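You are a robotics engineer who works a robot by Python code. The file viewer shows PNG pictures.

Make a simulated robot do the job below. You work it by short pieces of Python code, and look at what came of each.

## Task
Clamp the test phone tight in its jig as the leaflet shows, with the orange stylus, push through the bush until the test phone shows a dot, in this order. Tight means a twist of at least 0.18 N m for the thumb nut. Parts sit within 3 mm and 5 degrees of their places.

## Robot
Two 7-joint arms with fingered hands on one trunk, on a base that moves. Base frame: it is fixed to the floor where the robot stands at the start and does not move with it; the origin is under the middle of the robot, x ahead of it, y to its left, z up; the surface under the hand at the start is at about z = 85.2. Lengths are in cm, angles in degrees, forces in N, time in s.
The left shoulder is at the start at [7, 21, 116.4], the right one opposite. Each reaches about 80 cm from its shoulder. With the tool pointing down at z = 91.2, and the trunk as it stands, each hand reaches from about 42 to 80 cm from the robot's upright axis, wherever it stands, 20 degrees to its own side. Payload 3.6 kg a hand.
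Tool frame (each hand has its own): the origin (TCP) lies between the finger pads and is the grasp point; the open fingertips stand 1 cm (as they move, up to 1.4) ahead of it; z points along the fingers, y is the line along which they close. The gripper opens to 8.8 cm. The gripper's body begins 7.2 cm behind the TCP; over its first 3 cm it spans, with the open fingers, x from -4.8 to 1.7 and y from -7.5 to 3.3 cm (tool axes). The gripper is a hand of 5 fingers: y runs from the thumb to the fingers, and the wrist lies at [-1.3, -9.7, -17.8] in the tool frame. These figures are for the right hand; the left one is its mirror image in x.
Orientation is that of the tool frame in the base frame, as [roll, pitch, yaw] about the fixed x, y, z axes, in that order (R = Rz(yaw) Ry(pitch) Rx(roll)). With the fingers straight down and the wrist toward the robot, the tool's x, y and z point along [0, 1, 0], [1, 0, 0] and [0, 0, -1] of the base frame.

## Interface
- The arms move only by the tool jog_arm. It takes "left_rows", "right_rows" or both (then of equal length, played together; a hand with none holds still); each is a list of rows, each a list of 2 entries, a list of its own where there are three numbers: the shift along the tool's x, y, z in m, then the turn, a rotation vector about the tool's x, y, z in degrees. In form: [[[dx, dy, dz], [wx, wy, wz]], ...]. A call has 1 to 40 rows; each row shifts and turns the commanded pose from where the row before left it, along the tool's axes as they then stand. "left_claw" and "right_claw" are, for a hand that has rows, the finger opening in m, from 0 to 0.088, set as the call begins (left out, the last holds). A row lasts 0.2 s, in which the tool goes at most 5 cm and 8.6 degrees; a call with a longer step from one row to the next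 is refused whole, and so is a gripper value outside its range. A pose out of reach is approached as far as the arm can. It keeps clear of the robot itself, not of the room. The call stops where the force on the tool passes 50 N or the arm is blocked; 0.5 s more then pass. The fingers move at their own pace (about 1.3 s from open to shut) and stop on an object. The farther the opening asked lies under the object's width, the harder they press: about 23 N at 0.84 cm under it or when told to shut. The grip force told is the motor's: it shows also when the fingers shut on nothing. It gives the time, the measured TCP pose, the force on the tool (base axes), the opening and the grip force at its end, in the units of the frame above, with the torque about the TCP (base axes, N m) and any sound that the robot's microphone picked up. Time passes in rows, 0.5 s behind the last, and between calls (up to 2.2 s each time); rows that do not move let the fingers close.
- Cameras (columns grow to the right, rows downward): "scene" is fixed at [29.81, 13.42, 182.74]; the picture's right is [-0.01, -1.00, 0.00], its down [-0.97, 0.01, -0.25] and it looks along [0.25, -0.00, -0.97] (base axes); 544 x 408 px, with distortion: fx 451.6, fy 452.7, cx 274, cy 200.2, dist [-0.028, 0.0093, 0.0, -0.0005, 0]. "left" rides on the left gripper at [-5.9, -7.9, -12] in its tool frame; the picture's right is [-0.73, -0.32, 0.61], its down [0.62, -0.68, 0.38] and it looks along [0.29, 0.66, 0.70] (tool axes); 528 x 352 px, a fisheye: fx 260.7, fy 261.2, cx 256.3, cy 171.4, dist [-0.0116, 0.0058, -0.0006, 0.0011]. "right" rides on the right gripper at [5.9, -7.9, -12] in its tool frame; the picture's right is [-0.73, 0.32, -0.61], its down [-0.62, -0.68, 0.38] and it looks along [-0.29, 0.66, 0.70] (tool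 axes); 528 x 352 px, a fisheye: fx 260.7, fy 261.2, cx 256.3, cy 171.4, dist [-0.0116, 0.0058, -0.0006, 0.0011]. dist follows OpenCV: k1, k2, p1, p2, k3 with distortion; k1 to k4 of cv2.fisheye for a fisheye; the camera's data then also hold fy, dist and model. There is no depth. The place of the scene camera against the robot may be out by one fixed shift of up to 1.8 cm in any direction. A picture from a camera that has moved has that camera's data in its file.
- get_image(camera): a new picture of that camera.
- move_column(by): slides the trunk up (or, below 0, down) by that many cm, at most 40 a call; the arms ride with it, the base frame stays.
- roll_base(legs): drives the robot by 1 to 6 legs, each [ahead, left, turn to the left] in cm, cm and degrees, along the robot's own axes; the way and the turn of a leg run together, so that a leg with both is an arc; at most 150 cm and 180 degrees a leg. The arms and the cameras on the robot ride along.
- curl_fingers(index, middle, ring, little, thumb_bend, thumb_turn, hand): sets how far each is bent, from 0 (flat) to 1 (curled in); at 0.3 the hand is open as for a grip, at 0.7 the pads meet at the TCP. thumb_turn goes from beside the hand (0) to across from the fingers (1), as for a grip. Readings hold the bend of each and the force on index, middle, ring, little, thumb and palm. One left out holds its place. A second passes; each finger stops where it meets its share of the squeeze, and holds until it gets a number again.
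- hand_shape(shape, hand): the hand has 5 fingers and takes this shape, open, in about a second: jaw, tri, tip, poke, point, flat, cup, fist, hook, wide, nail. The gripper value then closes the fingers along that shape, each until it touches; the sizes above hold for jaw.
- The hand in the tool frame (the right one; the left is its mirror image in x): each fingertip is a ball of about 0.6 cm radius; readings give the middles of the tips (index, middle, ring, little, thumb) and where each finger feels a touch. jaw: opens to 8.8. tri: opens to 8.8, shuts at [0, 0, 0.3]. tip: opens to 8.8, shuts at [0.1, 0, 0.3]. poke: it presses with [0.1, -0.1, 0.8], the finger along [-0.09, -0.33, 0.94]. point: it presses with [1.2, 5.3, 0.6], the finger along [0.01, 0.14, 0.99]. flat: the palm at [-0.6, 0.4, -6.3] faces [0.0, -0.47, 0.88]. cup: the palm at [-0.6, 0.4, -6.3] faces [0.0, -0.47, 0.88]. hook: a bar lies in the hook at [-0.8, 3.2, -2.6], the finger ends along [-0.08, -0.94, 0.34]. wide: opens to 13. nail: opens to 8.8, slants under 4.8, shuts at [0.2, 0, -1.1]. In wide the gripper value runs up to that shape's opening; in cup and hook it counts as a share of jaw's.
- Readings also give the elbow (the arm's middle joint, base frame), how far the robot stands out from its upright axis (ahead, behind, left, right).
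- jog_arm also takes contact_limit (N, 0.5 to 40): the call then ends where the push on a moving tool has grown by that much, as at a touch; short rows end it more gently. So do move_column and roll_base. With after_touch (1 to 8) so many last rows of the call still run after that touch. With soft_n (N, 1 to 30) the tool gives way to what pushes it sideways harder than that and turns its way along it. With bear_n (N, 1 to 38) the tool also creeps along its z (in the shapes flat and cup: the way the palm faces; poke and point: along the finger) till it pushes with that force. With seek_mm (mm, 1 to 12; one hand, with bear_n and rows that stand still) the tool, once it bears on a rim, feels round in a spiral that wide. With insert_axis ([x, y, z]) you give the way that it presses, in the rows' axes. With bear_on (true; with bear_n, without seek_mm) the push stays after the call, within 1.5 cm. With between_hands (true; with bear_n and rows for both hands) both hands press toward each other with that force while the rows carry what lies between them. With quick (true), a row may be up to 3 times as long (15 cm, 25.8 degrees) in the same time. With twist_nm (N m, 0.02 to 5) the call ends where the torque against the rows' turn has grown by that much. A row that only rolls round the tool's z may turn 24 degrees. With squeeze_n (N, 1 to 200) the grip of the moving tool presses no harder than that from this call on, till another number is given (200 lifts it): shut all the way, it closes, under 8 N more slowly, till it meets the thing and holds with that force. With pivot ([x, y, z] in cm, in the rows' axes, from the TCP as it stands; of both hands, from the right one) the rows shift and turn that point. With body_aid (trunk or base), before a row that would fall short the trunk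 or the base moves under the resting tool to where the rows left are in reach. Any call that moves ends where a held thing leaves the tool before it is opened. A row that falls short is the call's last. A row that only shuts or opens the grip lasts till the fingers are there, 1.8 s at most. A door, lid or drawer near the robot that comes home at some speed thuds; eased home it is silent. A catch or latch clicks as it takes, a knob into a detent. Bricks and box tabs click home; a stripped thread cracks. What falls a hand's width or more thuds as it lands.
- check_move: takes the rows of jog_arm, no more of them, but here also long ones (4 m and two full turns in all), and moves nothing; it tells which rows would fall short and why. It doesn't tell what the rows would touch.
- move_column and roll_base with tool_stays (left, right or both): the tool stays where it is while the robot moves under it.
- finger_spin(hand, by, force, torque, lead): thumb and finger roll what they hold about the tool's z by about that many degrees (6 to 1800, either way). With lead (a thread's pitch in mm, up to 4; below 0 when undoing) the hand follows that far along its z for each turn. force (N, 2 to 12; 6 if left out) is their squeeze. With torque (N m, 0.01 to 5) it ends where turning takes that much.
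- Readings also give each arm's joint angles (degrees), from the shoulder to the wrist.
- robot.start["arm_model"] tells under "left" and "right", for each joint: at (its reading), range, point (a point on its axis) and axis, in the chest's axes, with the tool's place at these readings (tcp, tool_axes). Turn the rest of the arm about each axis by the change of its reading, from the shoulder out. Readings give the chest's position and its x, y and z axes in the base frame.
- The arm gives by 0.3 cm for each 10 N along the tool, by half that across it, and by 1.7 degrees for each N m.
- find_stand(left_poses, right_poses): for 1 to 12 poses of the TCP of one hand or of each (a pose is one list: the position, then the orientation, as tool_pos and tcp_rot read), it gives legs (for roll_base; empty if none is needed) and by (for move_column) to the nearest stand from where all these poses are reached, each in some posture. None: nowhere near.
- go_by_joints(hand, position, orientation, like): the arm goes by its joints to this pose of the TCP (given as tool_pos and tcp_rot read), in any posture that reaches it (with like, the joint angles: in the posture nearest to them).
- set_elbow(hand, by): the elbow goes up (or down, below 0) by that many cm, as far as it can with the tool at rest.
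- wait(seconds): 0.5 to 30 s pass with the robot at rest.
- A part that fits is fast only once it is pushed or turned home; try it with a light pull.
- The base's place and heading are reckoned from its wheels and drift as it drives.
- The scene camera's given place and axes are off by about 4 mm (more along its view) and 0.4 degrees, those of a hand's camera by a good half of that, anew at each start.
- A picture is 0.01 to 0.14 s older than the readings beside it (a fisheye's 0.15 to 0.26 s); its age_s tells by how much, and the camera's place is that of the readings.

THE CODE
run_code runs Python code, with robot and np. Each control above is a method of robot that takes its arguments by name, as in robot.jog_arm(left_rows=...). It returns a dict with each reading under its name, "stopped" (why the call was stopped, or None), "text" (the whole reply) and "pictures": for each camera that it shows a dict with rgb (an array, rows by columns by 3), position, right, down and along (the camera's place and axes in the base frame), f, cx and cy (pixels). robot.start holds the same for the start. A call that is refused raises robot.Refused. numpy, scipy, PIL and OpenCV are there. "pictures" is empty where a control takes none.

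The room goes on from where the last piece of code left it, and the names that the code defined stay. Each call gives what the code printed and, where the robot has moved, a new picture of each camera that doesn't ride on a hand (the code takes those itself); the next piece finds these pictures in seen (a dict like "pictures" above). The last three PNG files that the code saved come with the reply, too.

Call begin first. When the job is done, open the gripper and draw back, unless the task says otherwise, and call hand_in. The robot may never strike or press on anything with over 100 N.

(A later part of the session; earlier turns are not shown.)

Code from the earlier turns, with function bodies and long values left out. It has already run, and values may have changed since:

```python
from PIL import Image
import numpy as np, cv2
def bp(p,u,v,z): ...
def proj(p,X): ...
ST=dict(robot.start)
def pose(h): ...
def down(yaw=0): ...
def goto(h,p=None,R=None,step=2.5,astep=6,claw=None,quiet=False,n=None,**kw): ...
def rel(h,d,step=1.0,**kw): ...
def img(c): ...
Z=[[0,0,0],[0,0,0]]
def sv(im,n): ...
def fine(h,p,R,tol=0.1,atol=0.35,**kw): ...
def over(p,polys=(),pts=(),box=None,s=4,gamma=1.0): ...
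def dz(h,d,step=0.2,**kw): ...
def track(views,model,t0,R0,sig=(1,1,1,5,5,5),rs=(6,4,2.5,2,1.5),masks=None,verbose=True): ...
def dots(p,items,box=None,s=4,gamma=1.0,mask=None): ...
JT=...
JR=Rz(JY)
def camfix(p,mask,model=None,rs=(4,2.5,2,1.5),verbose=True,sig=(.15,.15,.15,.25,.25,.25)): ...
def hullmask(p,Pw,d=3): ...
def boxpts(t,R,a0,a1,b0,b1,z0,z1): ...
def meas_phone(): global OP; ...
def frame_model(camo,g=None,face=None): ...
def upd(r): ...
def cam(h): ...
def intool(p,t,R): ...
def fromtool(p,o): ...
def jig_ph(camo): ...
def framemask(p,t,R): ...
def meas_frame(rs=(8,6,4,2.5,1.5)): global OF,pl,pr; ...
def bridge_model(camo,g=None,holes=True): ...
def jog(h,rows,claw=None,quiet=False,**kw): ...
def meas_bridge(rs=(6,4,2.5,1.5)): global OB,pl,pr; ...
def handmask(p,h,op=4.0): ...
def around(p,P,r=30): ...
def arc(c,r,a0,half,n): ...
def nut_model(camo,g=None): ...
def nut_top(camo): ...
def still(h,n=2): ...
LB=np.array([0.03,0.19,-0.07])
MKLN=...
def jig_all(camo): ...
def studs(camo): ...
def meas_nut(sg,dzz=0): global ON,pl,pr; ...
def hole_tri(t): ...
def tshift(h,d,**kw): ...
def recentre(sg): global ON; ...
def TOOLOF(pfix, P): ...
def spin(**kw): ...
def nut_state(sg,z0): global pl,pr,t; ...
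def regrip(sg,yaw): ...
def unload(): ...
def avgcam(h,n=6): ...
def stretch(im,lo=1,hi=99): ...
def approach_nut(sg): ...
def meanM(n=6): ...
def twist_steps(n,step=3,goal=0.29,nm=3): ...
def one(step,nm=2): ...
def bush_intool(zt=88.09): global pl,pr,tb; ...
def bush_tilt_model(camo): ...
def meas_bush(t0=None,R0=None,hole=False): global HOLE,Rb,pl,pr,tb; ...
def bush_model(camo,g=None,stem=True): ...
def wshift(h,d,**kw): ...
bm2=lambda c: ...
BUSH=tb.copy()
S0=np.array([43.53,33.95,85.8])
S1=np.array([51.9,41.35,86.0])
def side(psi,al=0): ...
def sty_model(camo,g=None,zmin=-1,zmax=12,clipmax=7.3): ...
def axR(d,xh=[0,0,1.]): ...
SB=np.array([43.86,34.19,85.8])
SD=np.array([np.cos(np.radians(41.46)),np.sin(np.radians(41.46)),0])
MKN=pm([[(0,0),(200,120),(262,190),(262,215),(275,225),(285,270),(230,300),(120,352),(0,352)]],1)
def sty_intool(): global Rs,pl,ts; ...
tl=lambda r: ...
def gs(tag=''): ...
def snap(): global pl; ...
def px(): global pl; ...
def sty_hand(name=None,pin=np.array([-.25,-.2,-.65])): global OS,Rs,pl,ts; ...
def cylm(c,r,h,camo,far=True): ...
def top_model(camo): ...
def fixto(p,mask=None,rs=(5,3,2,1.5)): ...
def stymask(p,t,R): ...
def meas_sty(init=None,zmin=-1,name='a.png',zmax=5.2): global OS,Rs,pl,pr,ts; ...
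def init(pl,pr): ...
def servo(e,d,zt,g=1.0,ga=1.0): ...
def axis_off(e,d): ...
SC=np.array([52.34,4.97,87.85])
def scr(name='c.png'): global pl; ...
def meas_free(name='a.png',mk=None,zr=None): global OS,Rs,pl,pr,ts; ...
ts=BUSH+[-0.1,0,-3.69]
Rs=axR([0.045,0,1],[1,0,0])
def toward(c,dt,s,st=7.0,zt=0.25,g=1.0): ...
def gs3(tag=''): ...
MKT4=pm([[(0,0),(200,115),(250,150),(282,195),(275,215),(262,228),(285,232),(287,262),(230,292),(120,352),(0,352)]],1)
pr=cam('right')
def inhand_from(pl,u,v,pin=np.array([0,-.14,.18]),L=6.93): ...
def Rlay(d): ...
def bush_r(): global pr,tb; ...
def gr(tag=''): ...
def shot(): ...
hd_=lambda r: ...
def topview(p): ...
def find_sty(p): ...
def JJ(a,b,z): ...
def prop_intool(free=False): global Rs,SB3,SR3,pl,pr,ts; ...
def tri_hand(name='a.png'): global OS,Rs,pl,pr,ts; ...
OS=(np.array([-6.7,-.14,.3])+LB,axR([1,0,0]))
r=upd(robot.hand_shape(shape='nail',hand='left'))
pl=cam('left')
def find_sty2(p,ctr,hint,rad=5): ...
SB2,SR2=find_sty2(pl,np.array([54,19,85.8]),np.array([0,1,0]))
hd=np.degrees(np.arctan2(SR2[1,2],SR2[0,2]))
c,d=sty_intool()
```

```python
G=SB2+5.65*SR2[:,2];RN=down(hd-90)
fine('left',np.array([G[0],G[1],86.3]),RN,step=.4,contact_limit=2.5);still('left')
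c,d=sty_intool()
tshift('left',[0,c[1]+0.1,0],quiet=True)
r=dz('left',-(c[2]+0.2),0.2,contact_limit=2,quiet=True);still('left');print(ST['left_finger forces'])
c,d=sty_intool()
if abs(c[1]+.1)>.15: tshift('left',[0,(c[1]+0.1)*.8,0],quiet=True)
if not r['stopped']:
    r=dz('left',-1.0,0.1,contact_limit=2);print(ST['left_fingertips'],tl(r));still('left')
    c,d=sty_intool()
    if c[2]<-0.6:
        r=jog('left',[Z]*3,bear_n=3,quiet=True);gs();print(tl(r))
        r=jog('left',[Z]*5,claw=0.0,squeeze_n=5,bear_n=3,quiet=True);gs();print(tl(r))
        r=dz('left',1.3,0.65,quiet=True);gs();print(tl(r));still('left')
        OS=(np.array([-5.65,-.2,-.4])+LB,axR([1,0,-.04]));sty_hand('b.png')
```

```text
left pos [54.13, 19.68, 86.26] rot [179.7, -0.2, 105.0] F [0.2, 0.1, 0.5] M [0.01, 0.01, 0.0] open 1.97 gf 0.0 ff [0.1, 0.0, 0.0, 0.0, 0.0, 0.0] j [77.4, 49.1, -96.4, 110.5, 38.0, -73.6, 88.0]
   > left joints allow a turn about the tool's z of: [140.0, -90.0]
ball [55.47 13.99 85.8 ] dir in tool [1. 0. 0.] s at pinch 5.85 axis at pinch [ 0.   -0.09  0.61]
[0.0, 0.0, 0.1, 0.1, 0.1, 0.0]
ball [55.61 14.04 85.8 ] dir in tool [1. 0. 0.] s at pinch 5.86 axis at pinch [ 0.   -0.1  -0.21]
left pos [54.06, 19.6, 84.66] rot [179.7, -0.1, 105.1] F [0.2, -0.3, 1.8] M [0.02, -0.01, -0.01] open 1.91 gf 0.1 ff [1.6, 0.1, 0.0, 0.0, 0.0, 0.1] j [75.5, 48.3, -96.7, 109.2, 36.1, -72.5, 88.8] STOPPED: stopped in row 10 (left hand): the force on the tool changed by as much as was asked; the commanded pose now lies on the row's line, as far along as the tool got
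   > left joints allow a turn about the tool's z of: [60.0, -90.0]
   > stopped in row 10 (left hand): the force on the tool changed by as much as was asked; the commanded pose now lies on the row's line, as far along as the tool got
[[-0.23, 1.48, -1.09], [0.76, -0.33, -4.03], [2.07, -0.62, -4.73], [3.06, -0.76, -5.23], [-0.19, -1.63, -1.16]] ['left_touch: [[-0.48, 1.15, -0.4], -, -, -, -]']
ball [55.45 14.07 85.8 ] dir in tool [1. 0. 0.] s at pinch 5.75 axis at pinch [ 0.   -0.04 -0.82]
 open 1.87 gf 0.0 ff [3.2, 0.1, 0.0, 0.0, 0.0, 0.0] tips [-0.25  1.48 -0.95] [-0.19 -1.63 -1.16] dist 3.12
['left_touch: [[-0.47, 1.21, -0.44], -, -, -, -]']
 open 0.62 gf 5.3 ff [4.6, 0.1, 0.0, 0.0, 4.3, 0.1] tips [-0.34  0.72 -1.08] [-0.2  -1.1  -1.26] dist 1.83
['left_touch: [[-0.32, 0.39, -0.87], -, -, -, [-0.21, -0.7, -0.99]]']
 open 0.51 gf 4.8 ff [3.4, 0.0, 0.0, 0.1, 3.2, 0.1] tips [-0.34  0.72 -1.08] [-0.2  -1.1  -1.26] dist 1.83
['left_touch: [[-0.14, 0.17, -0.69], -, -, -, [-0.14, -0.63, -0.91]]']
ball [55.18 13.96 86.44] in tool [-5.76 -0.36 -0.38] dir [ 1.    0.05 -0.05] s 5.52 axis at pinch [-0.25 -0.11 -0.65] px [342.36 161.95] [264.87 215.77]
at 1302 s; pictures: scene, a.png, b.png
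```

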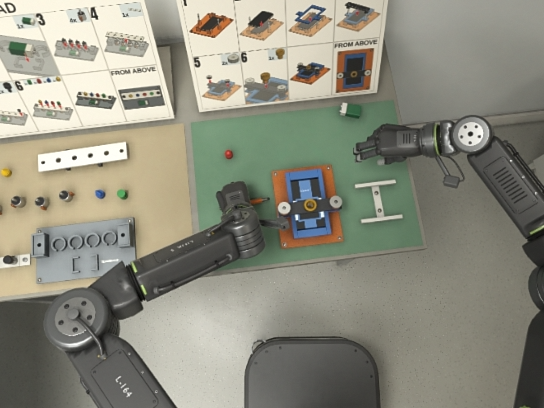

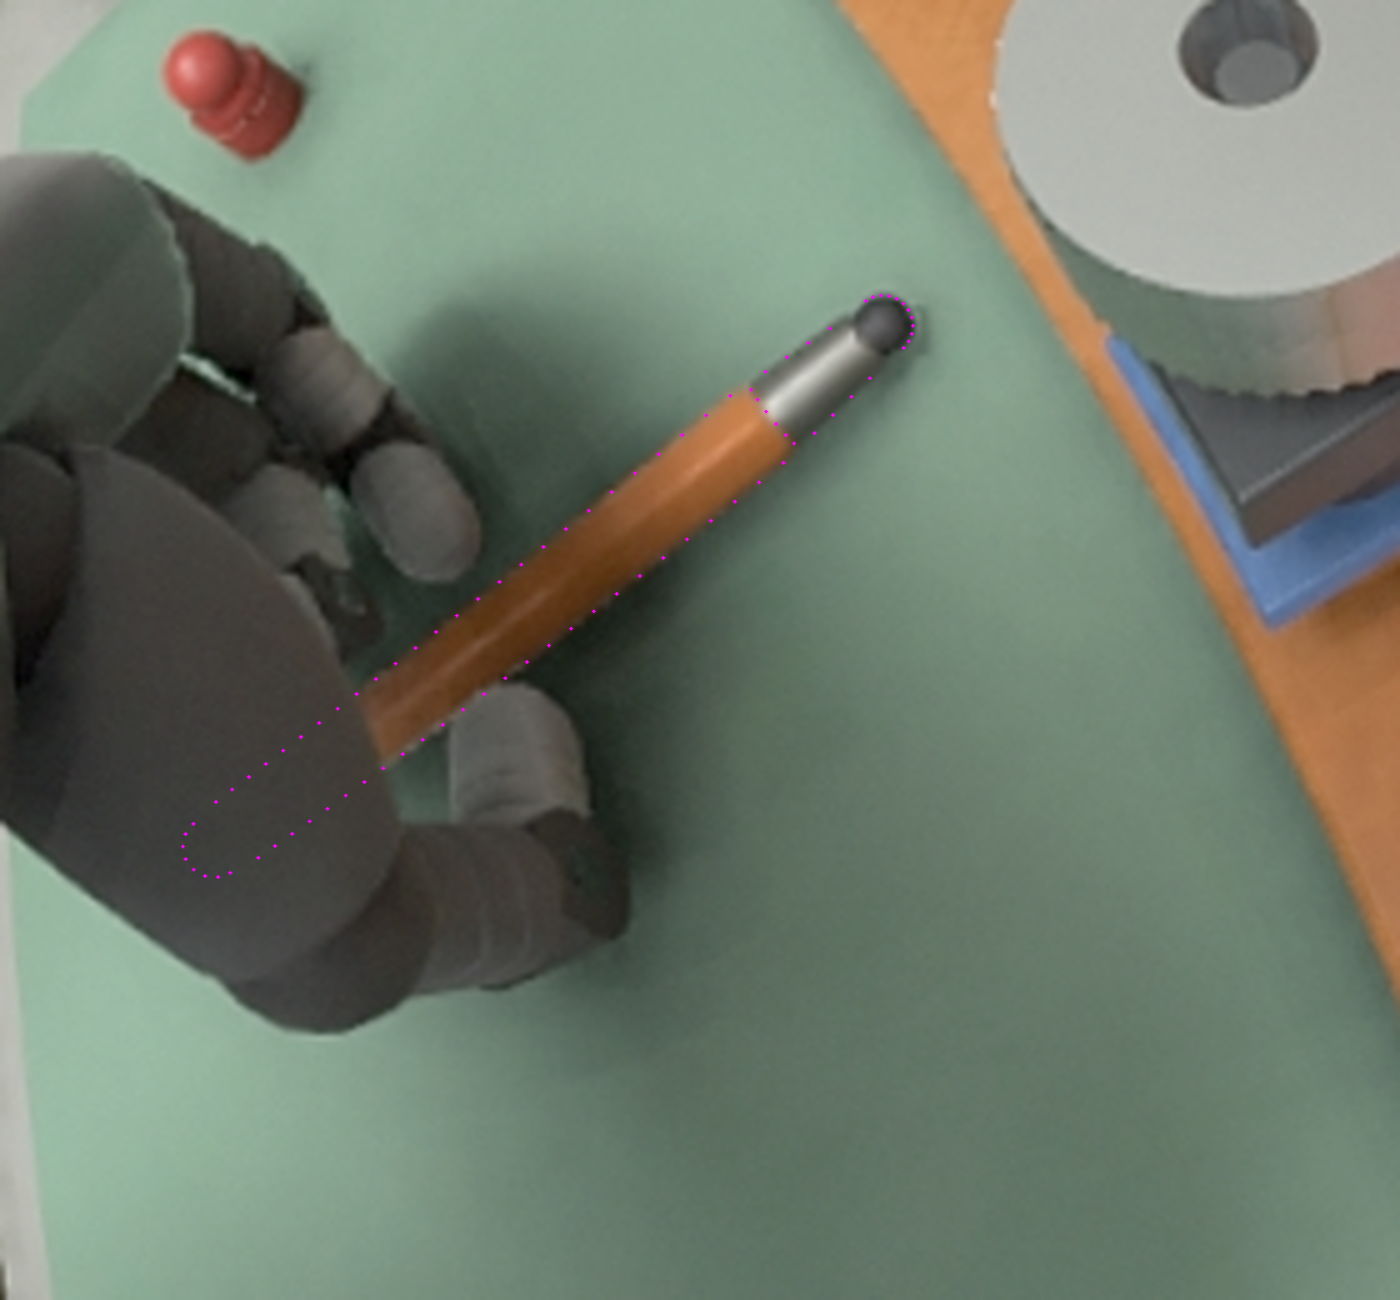

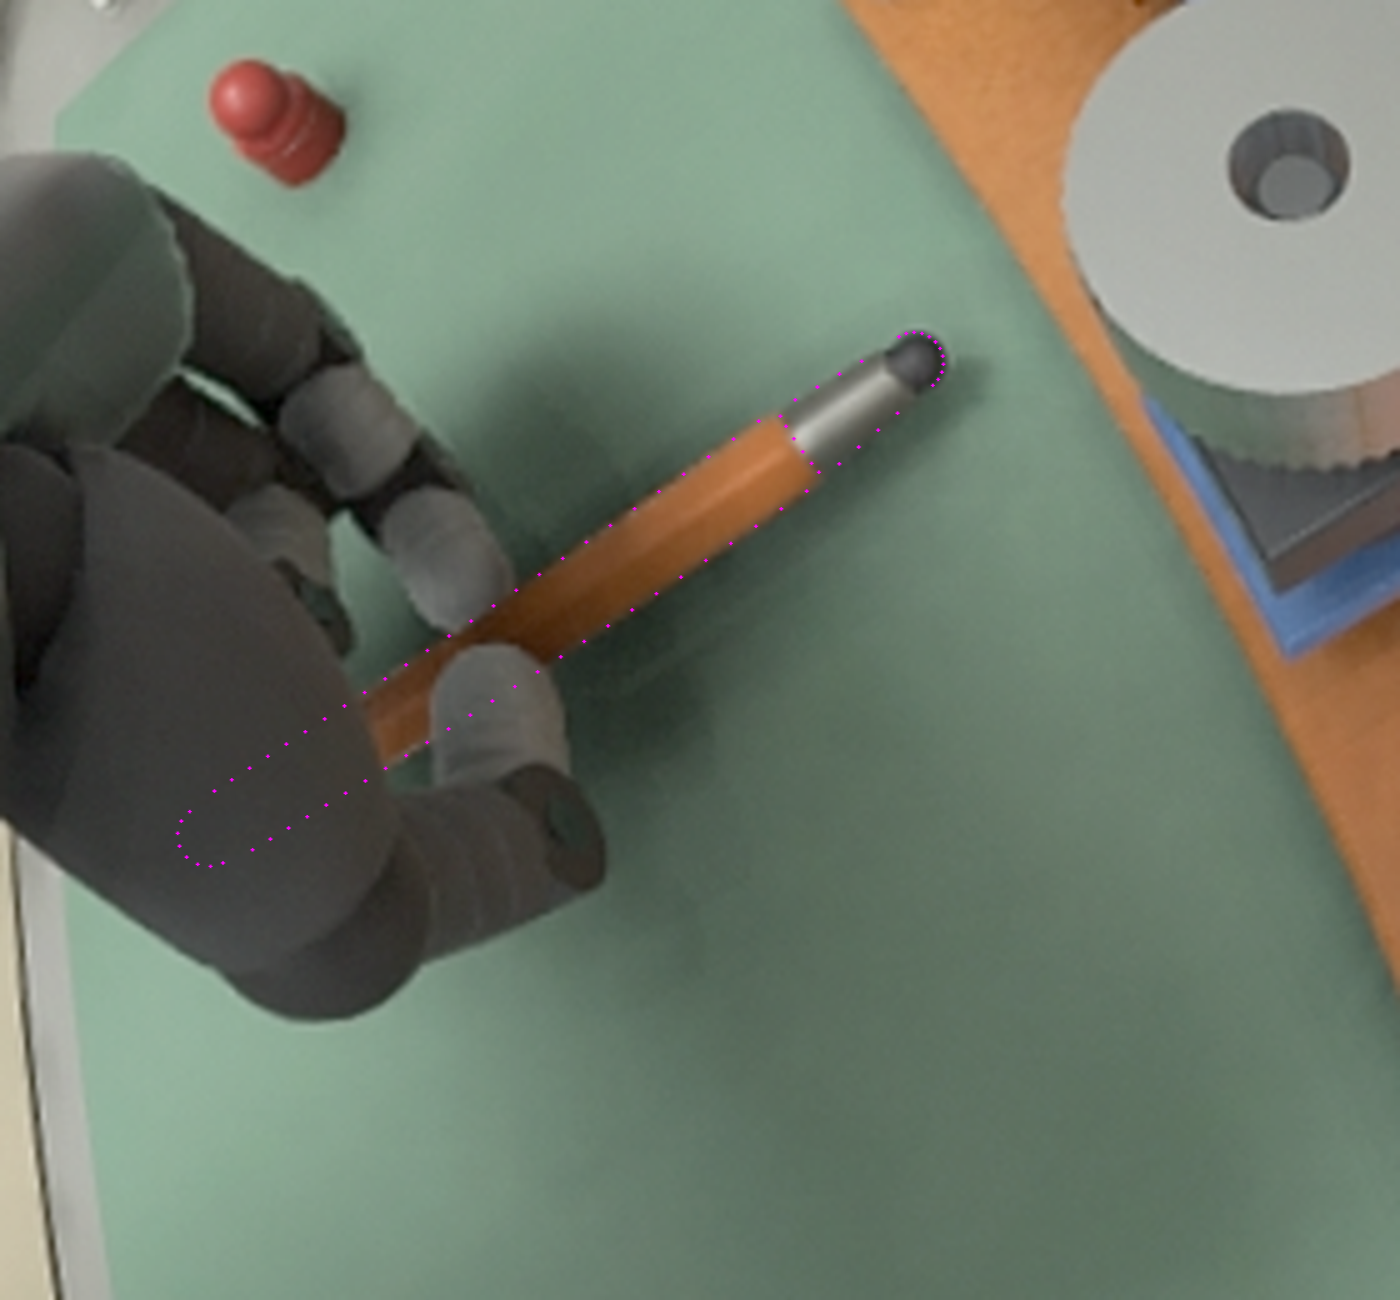

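```python
GL=SB+5.76*SD+[0.1,-0.2,0]
goto('left',[53,24,86.5],down(10),step=.9,quiet=True);gs()
goto('left',[50,33,86.5],down(-45.6),step=.9,astep=5,quiet=True);gs()
goto('left',[GL[0],GL[1],86.3],down(-45.6),step=.6,quiet=True,contact_limit=3);gs()
r=dz('left',-1.45,0.12,contact_limit=1.5);gs();print(tl(r))
if pose('left')[0][2]<85.3:
    r=jog('left',[Z]*3,claw=0.012,quiet=True);r=jog('left',[Z]*3,claw=0.02,quiet=True);print(hd_(r))
    r=dz('left',3,0.3,quiet=True);still('left');gs()
    pl=cam('left');t,R=find_sty2(pl,SB+4*SD,SD);print(t-SB,np.degrees(np.arctan2(R[1,2],R[0,2])))
    sv(over(pl,pts=[SB,SB+10.5*SD],box=(160,60,440,340),s=5,gamma=.7),'a.png')
```

```text
open 0.49 gf 4.8 ff [3.5, 0.0, 0.0, 0.0, 3.4, 0.1] tips [-0.34  0.72 -1.08] [-0.2  -1.1  -1.26] dist 1.83
 open 0.46 gf 4.7 ff [3.8, 0.1, 0.0, 0.0, 3.6, 0.0] tips [-0.33  0.55 -1.17] [-0.16 -1.02 -1.17] dist 1.58
 open 0.46 gf 4.8 ff [3.9, 0.1, 0.1, 0.0, 3.6, 0.0] tips [-0.33  0.55 -1.17] [-0.16 -1.02 -1.17] dist 1.58
left pos [48.45, 38.08, 84.84] rot [-179.8, -0.1, 44.2] F [1.0, -0.2, -0.3] M [-0.03, 0.02, -0.01] open 0.46 gf 4.8 ff [4.5, 0.0, 0.0, 0.0, 4.1, 0.0] j [76.3, 79.0, -97.8, 94.5, 112.9, -39.0, -46.3]
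   > left joints allow a turn about the tool's z of: [60.0, -20.0]
 open 0.46 gf 4.8 ff [4.5, 0.0, 0.0, 0.0, 4.1, 0.0] tips [-0.33  0.55 -1.17] [-0.16 -1.02 -1.17] dist 1.58
['left_touch: [[-0.24, 0.2, -0.63], -, -, -, [-0.25, -0.65, -0.79]]']
[]
 open 2.01 gf 0.0 ff [0.1, 0.0, 0.0, 0.0, 0.1, 0.1] tips [-0.24  1.55 -1.01] [-0.1  -1.66 -1.24] dist 3.22
  fit t [44.09 34.04 85.8 ] rpy [-179.9   -90.     44.36] n 52 med px 0.15 sd [0.02 0.02 0.02 0.02 0.02 0.35]
[ 0.23 -0.15 -0.  ] 44.452702492190966
at 1318 s; pictures: scene, a.png
```

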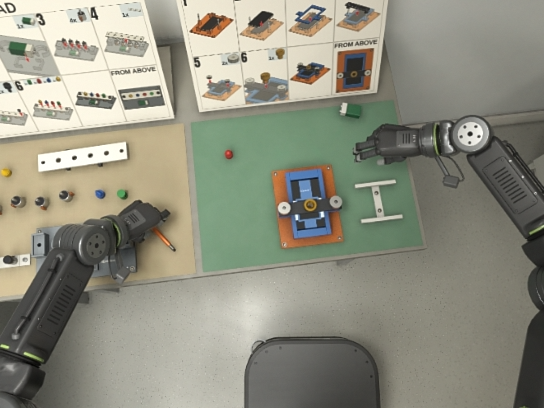

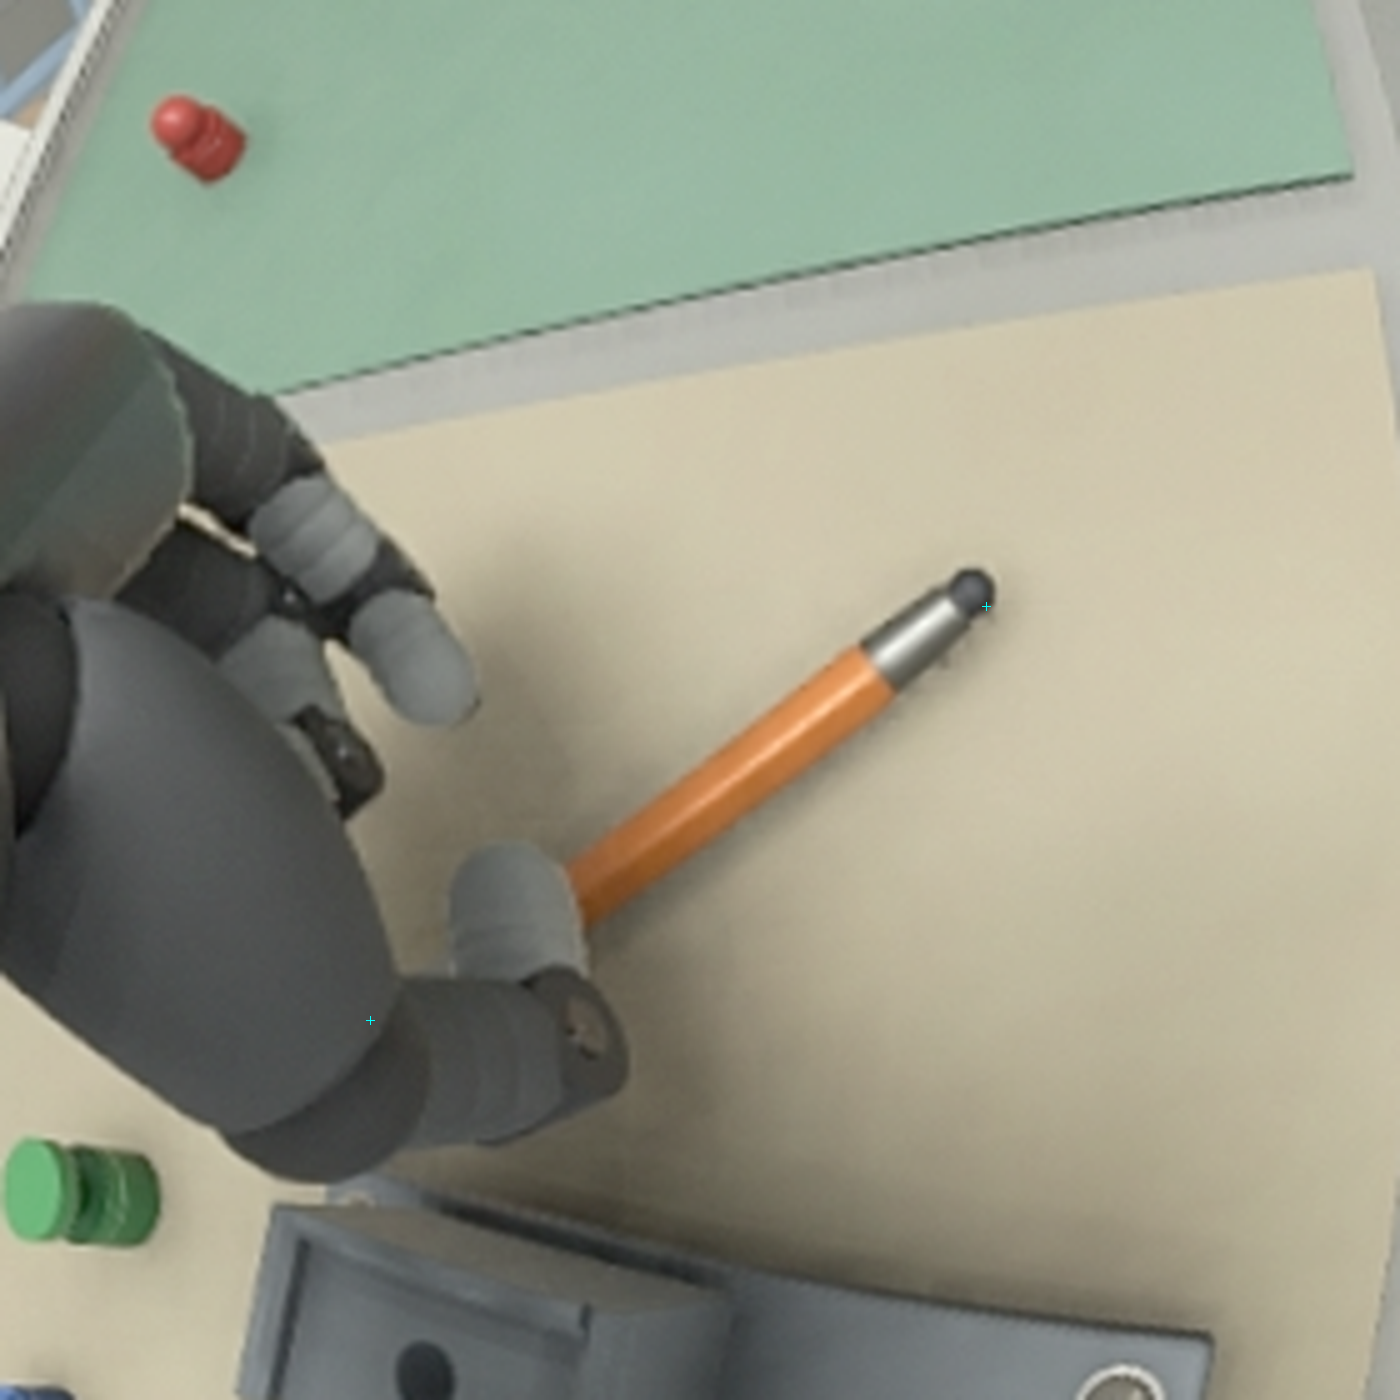

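```python
dz('left',5,0.8,quiet=True)
goto('left',[54,39,93],down(-48.5),step=1,quiet=True);still('left')
p1=cam('left')
goto('left',[50,28,99],side(25,55),step=1.5,astep=5,quiet=True)
goto('left',[50,16,102],side(12,14),step=1.5,astep=5,quiet=True)
goto('left',[53.5,5,102],side(15,14),step=1.2,quiet=True);still('left')
p2=cam('left');p3=cam('right')
pf,_=fixto(p2,MKN);pg,_=fixto(p3)
sv(np.hstack([over(p1,box=around(p1,(S0+S1)/2,80),s=5,gamma=.8),over(p2,box=around(p2,SC+[0,0,1],80),s=5,gamma=.7)]),'a.png')
sv(dots(pg,[(top_model,BUSH,np.eye(3)),(jig_all,JT,JR)],box=around(pg,SC,100),s=6,gamma=.7),'b.png')
goto('left',[50,22,105],side(10,40),step=2,astep=5,quiet=True)
goto('left',[44,30,108],down(-20),step=2,astep=5,quiet=True)
goto('right',[58,-14,103],down(70),step=2,quiet=True)
goto('right',[46,-28,108],down(25),step=2,quiet=True)
for h in('left','right'):
    r=upd(robot.hand_shape(shape='jaw',hand=h));r=jog(h,[Z]*3,claw=0.088)
ps=img('scene');s0=robot.start['pictures']['scene']['rgb']
sv(np.vstack([np.array(Image.fromarray(a[60:330]).resize((1360,675),Image.LANCZOS)) for a in(s0,ps['rgb'])]),'c.png')
```

```text
left pos [43.89, 29.93, 108.2] rot [-179.8, -0.2, 70.0] F [0.0, -1.0, -0.8] M [0.03, -0.04, 0.01] open 8.16 gf 0.1 ff [0.0, 0.0, 0.1, 0.1, 0.0, 0.1] j [96.8, 84.4, -77.2, 125.5, 87.8, -71.4, 23.2]
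   > left joints allow a turn about the tool's z of: [60.0, -20.0]
right pos [46.16, -27.91, 108.03] rot [-180.0, -0.1, 115.0] F [-0.6, 0.4, 0.1] M [0.02, -0.01, 0.03] open 8.2 gf 0.0 ff [0.0, 0.1, 0.1, 0.0, 0.0, 0.0] j [109.1, 79.1, -92.2, 121.2, 90.0, -67.0, 19.6]
   > right joints allow a turn about the tool's z of: [80.0, -80.0]
at 1345 s; pictures: scene, a.png, b.png, c.png
```

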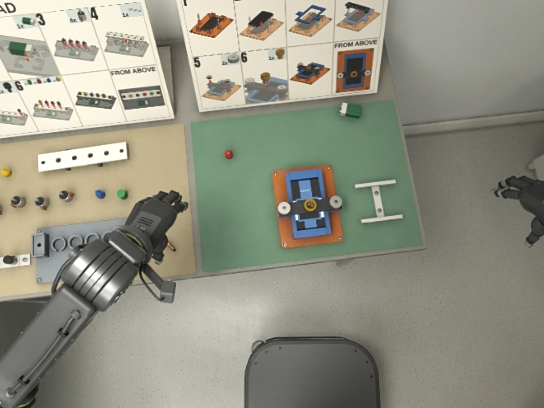

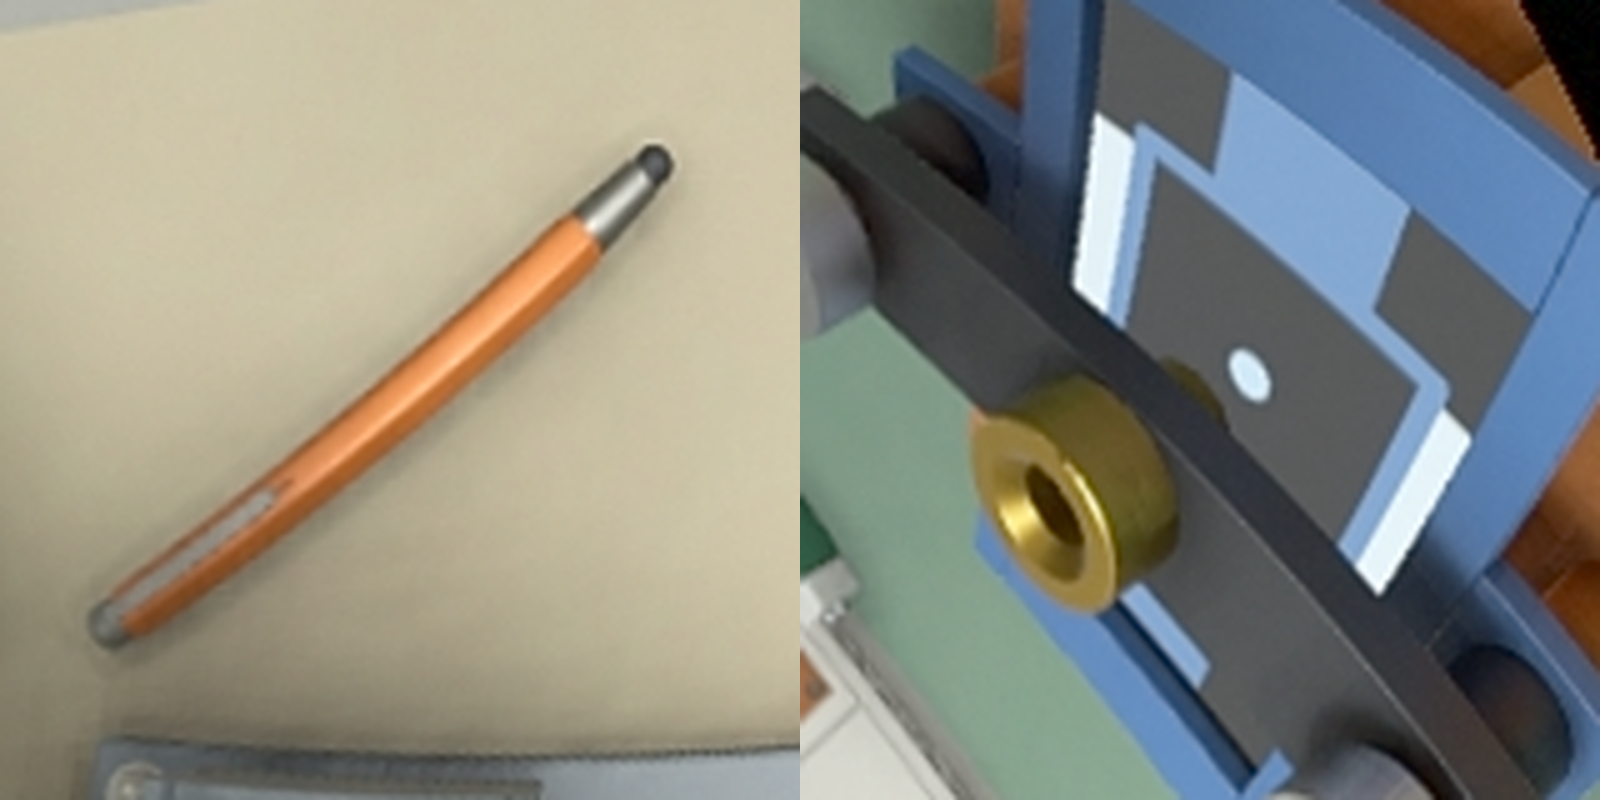

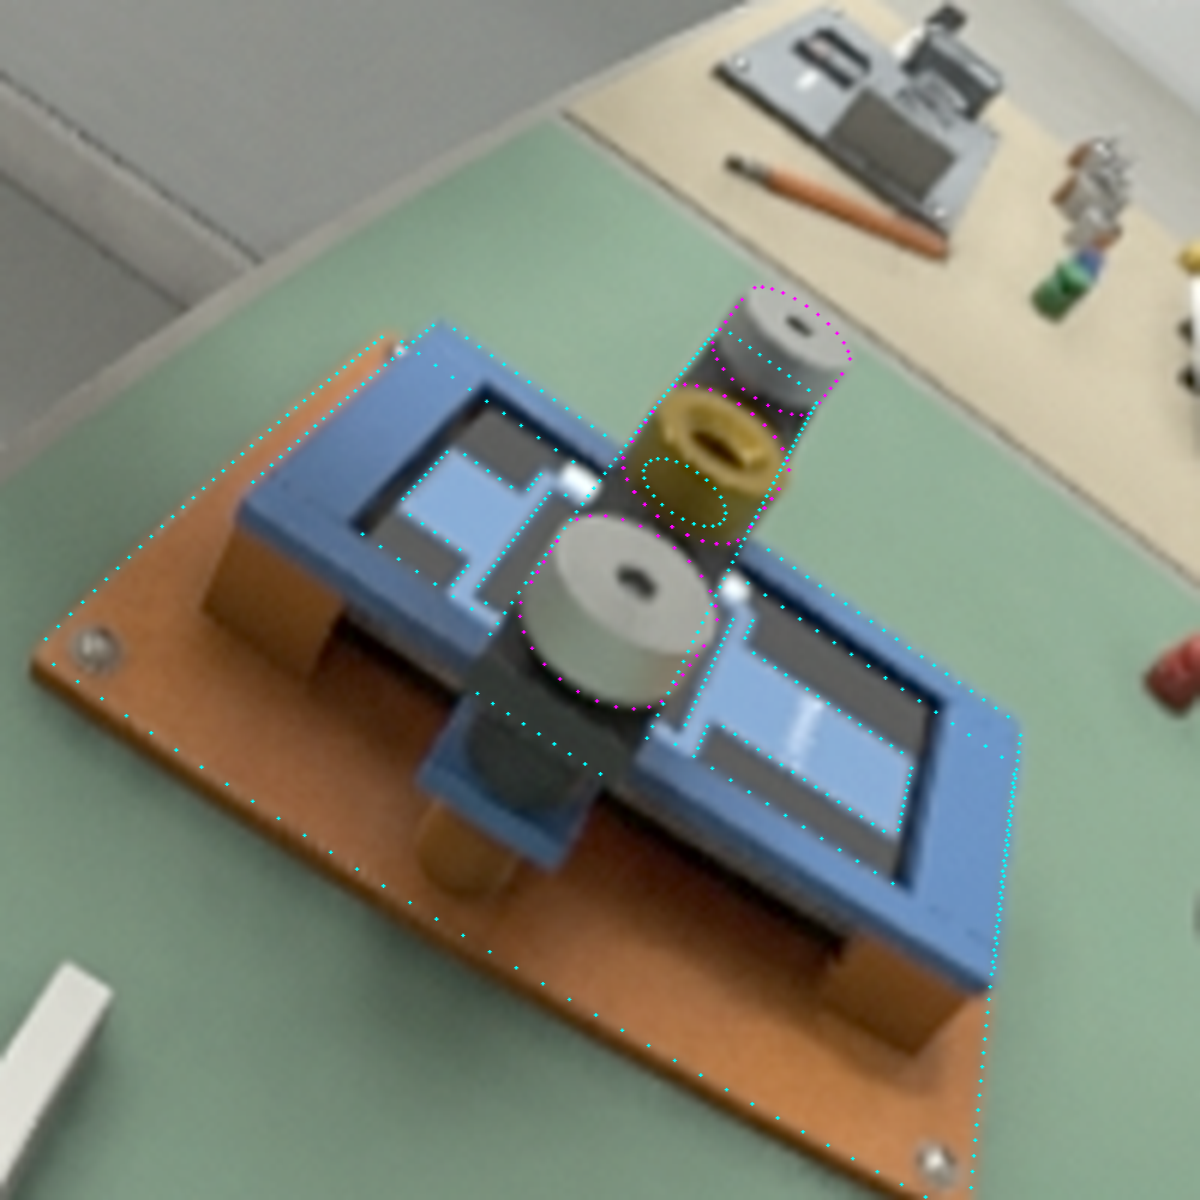

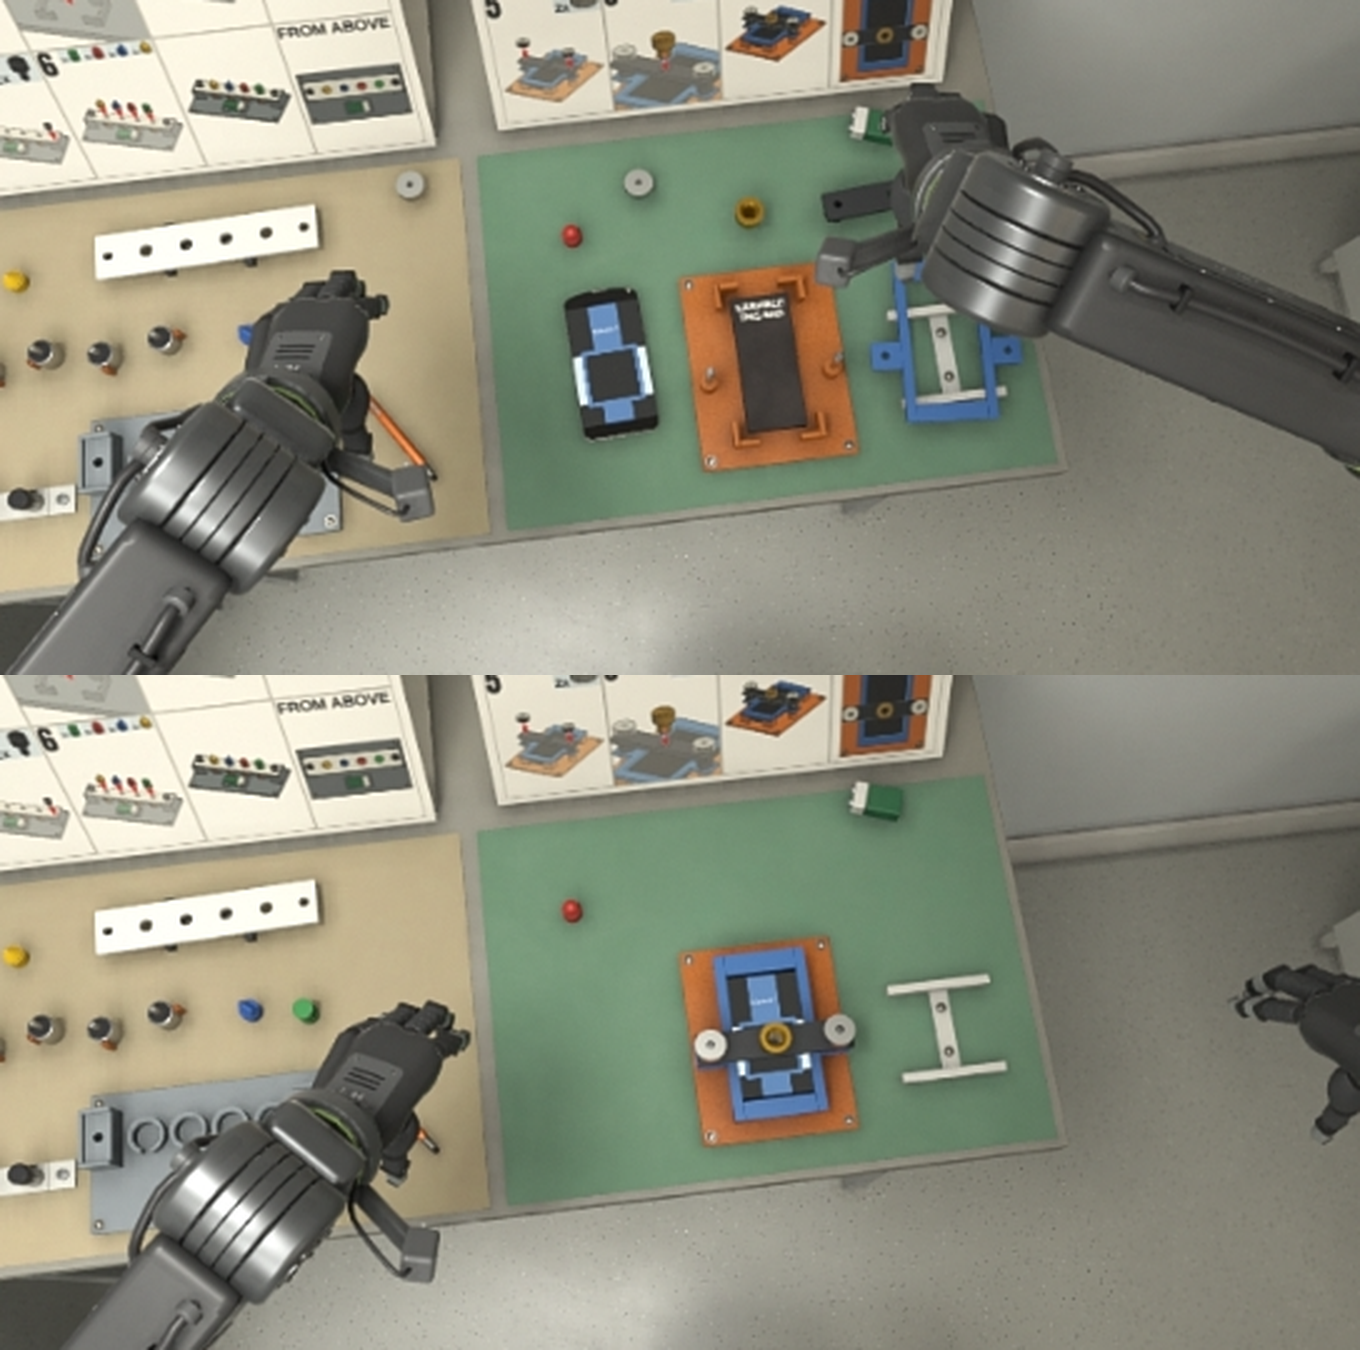

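Request:
hand_in()

```text
Handed in.
```

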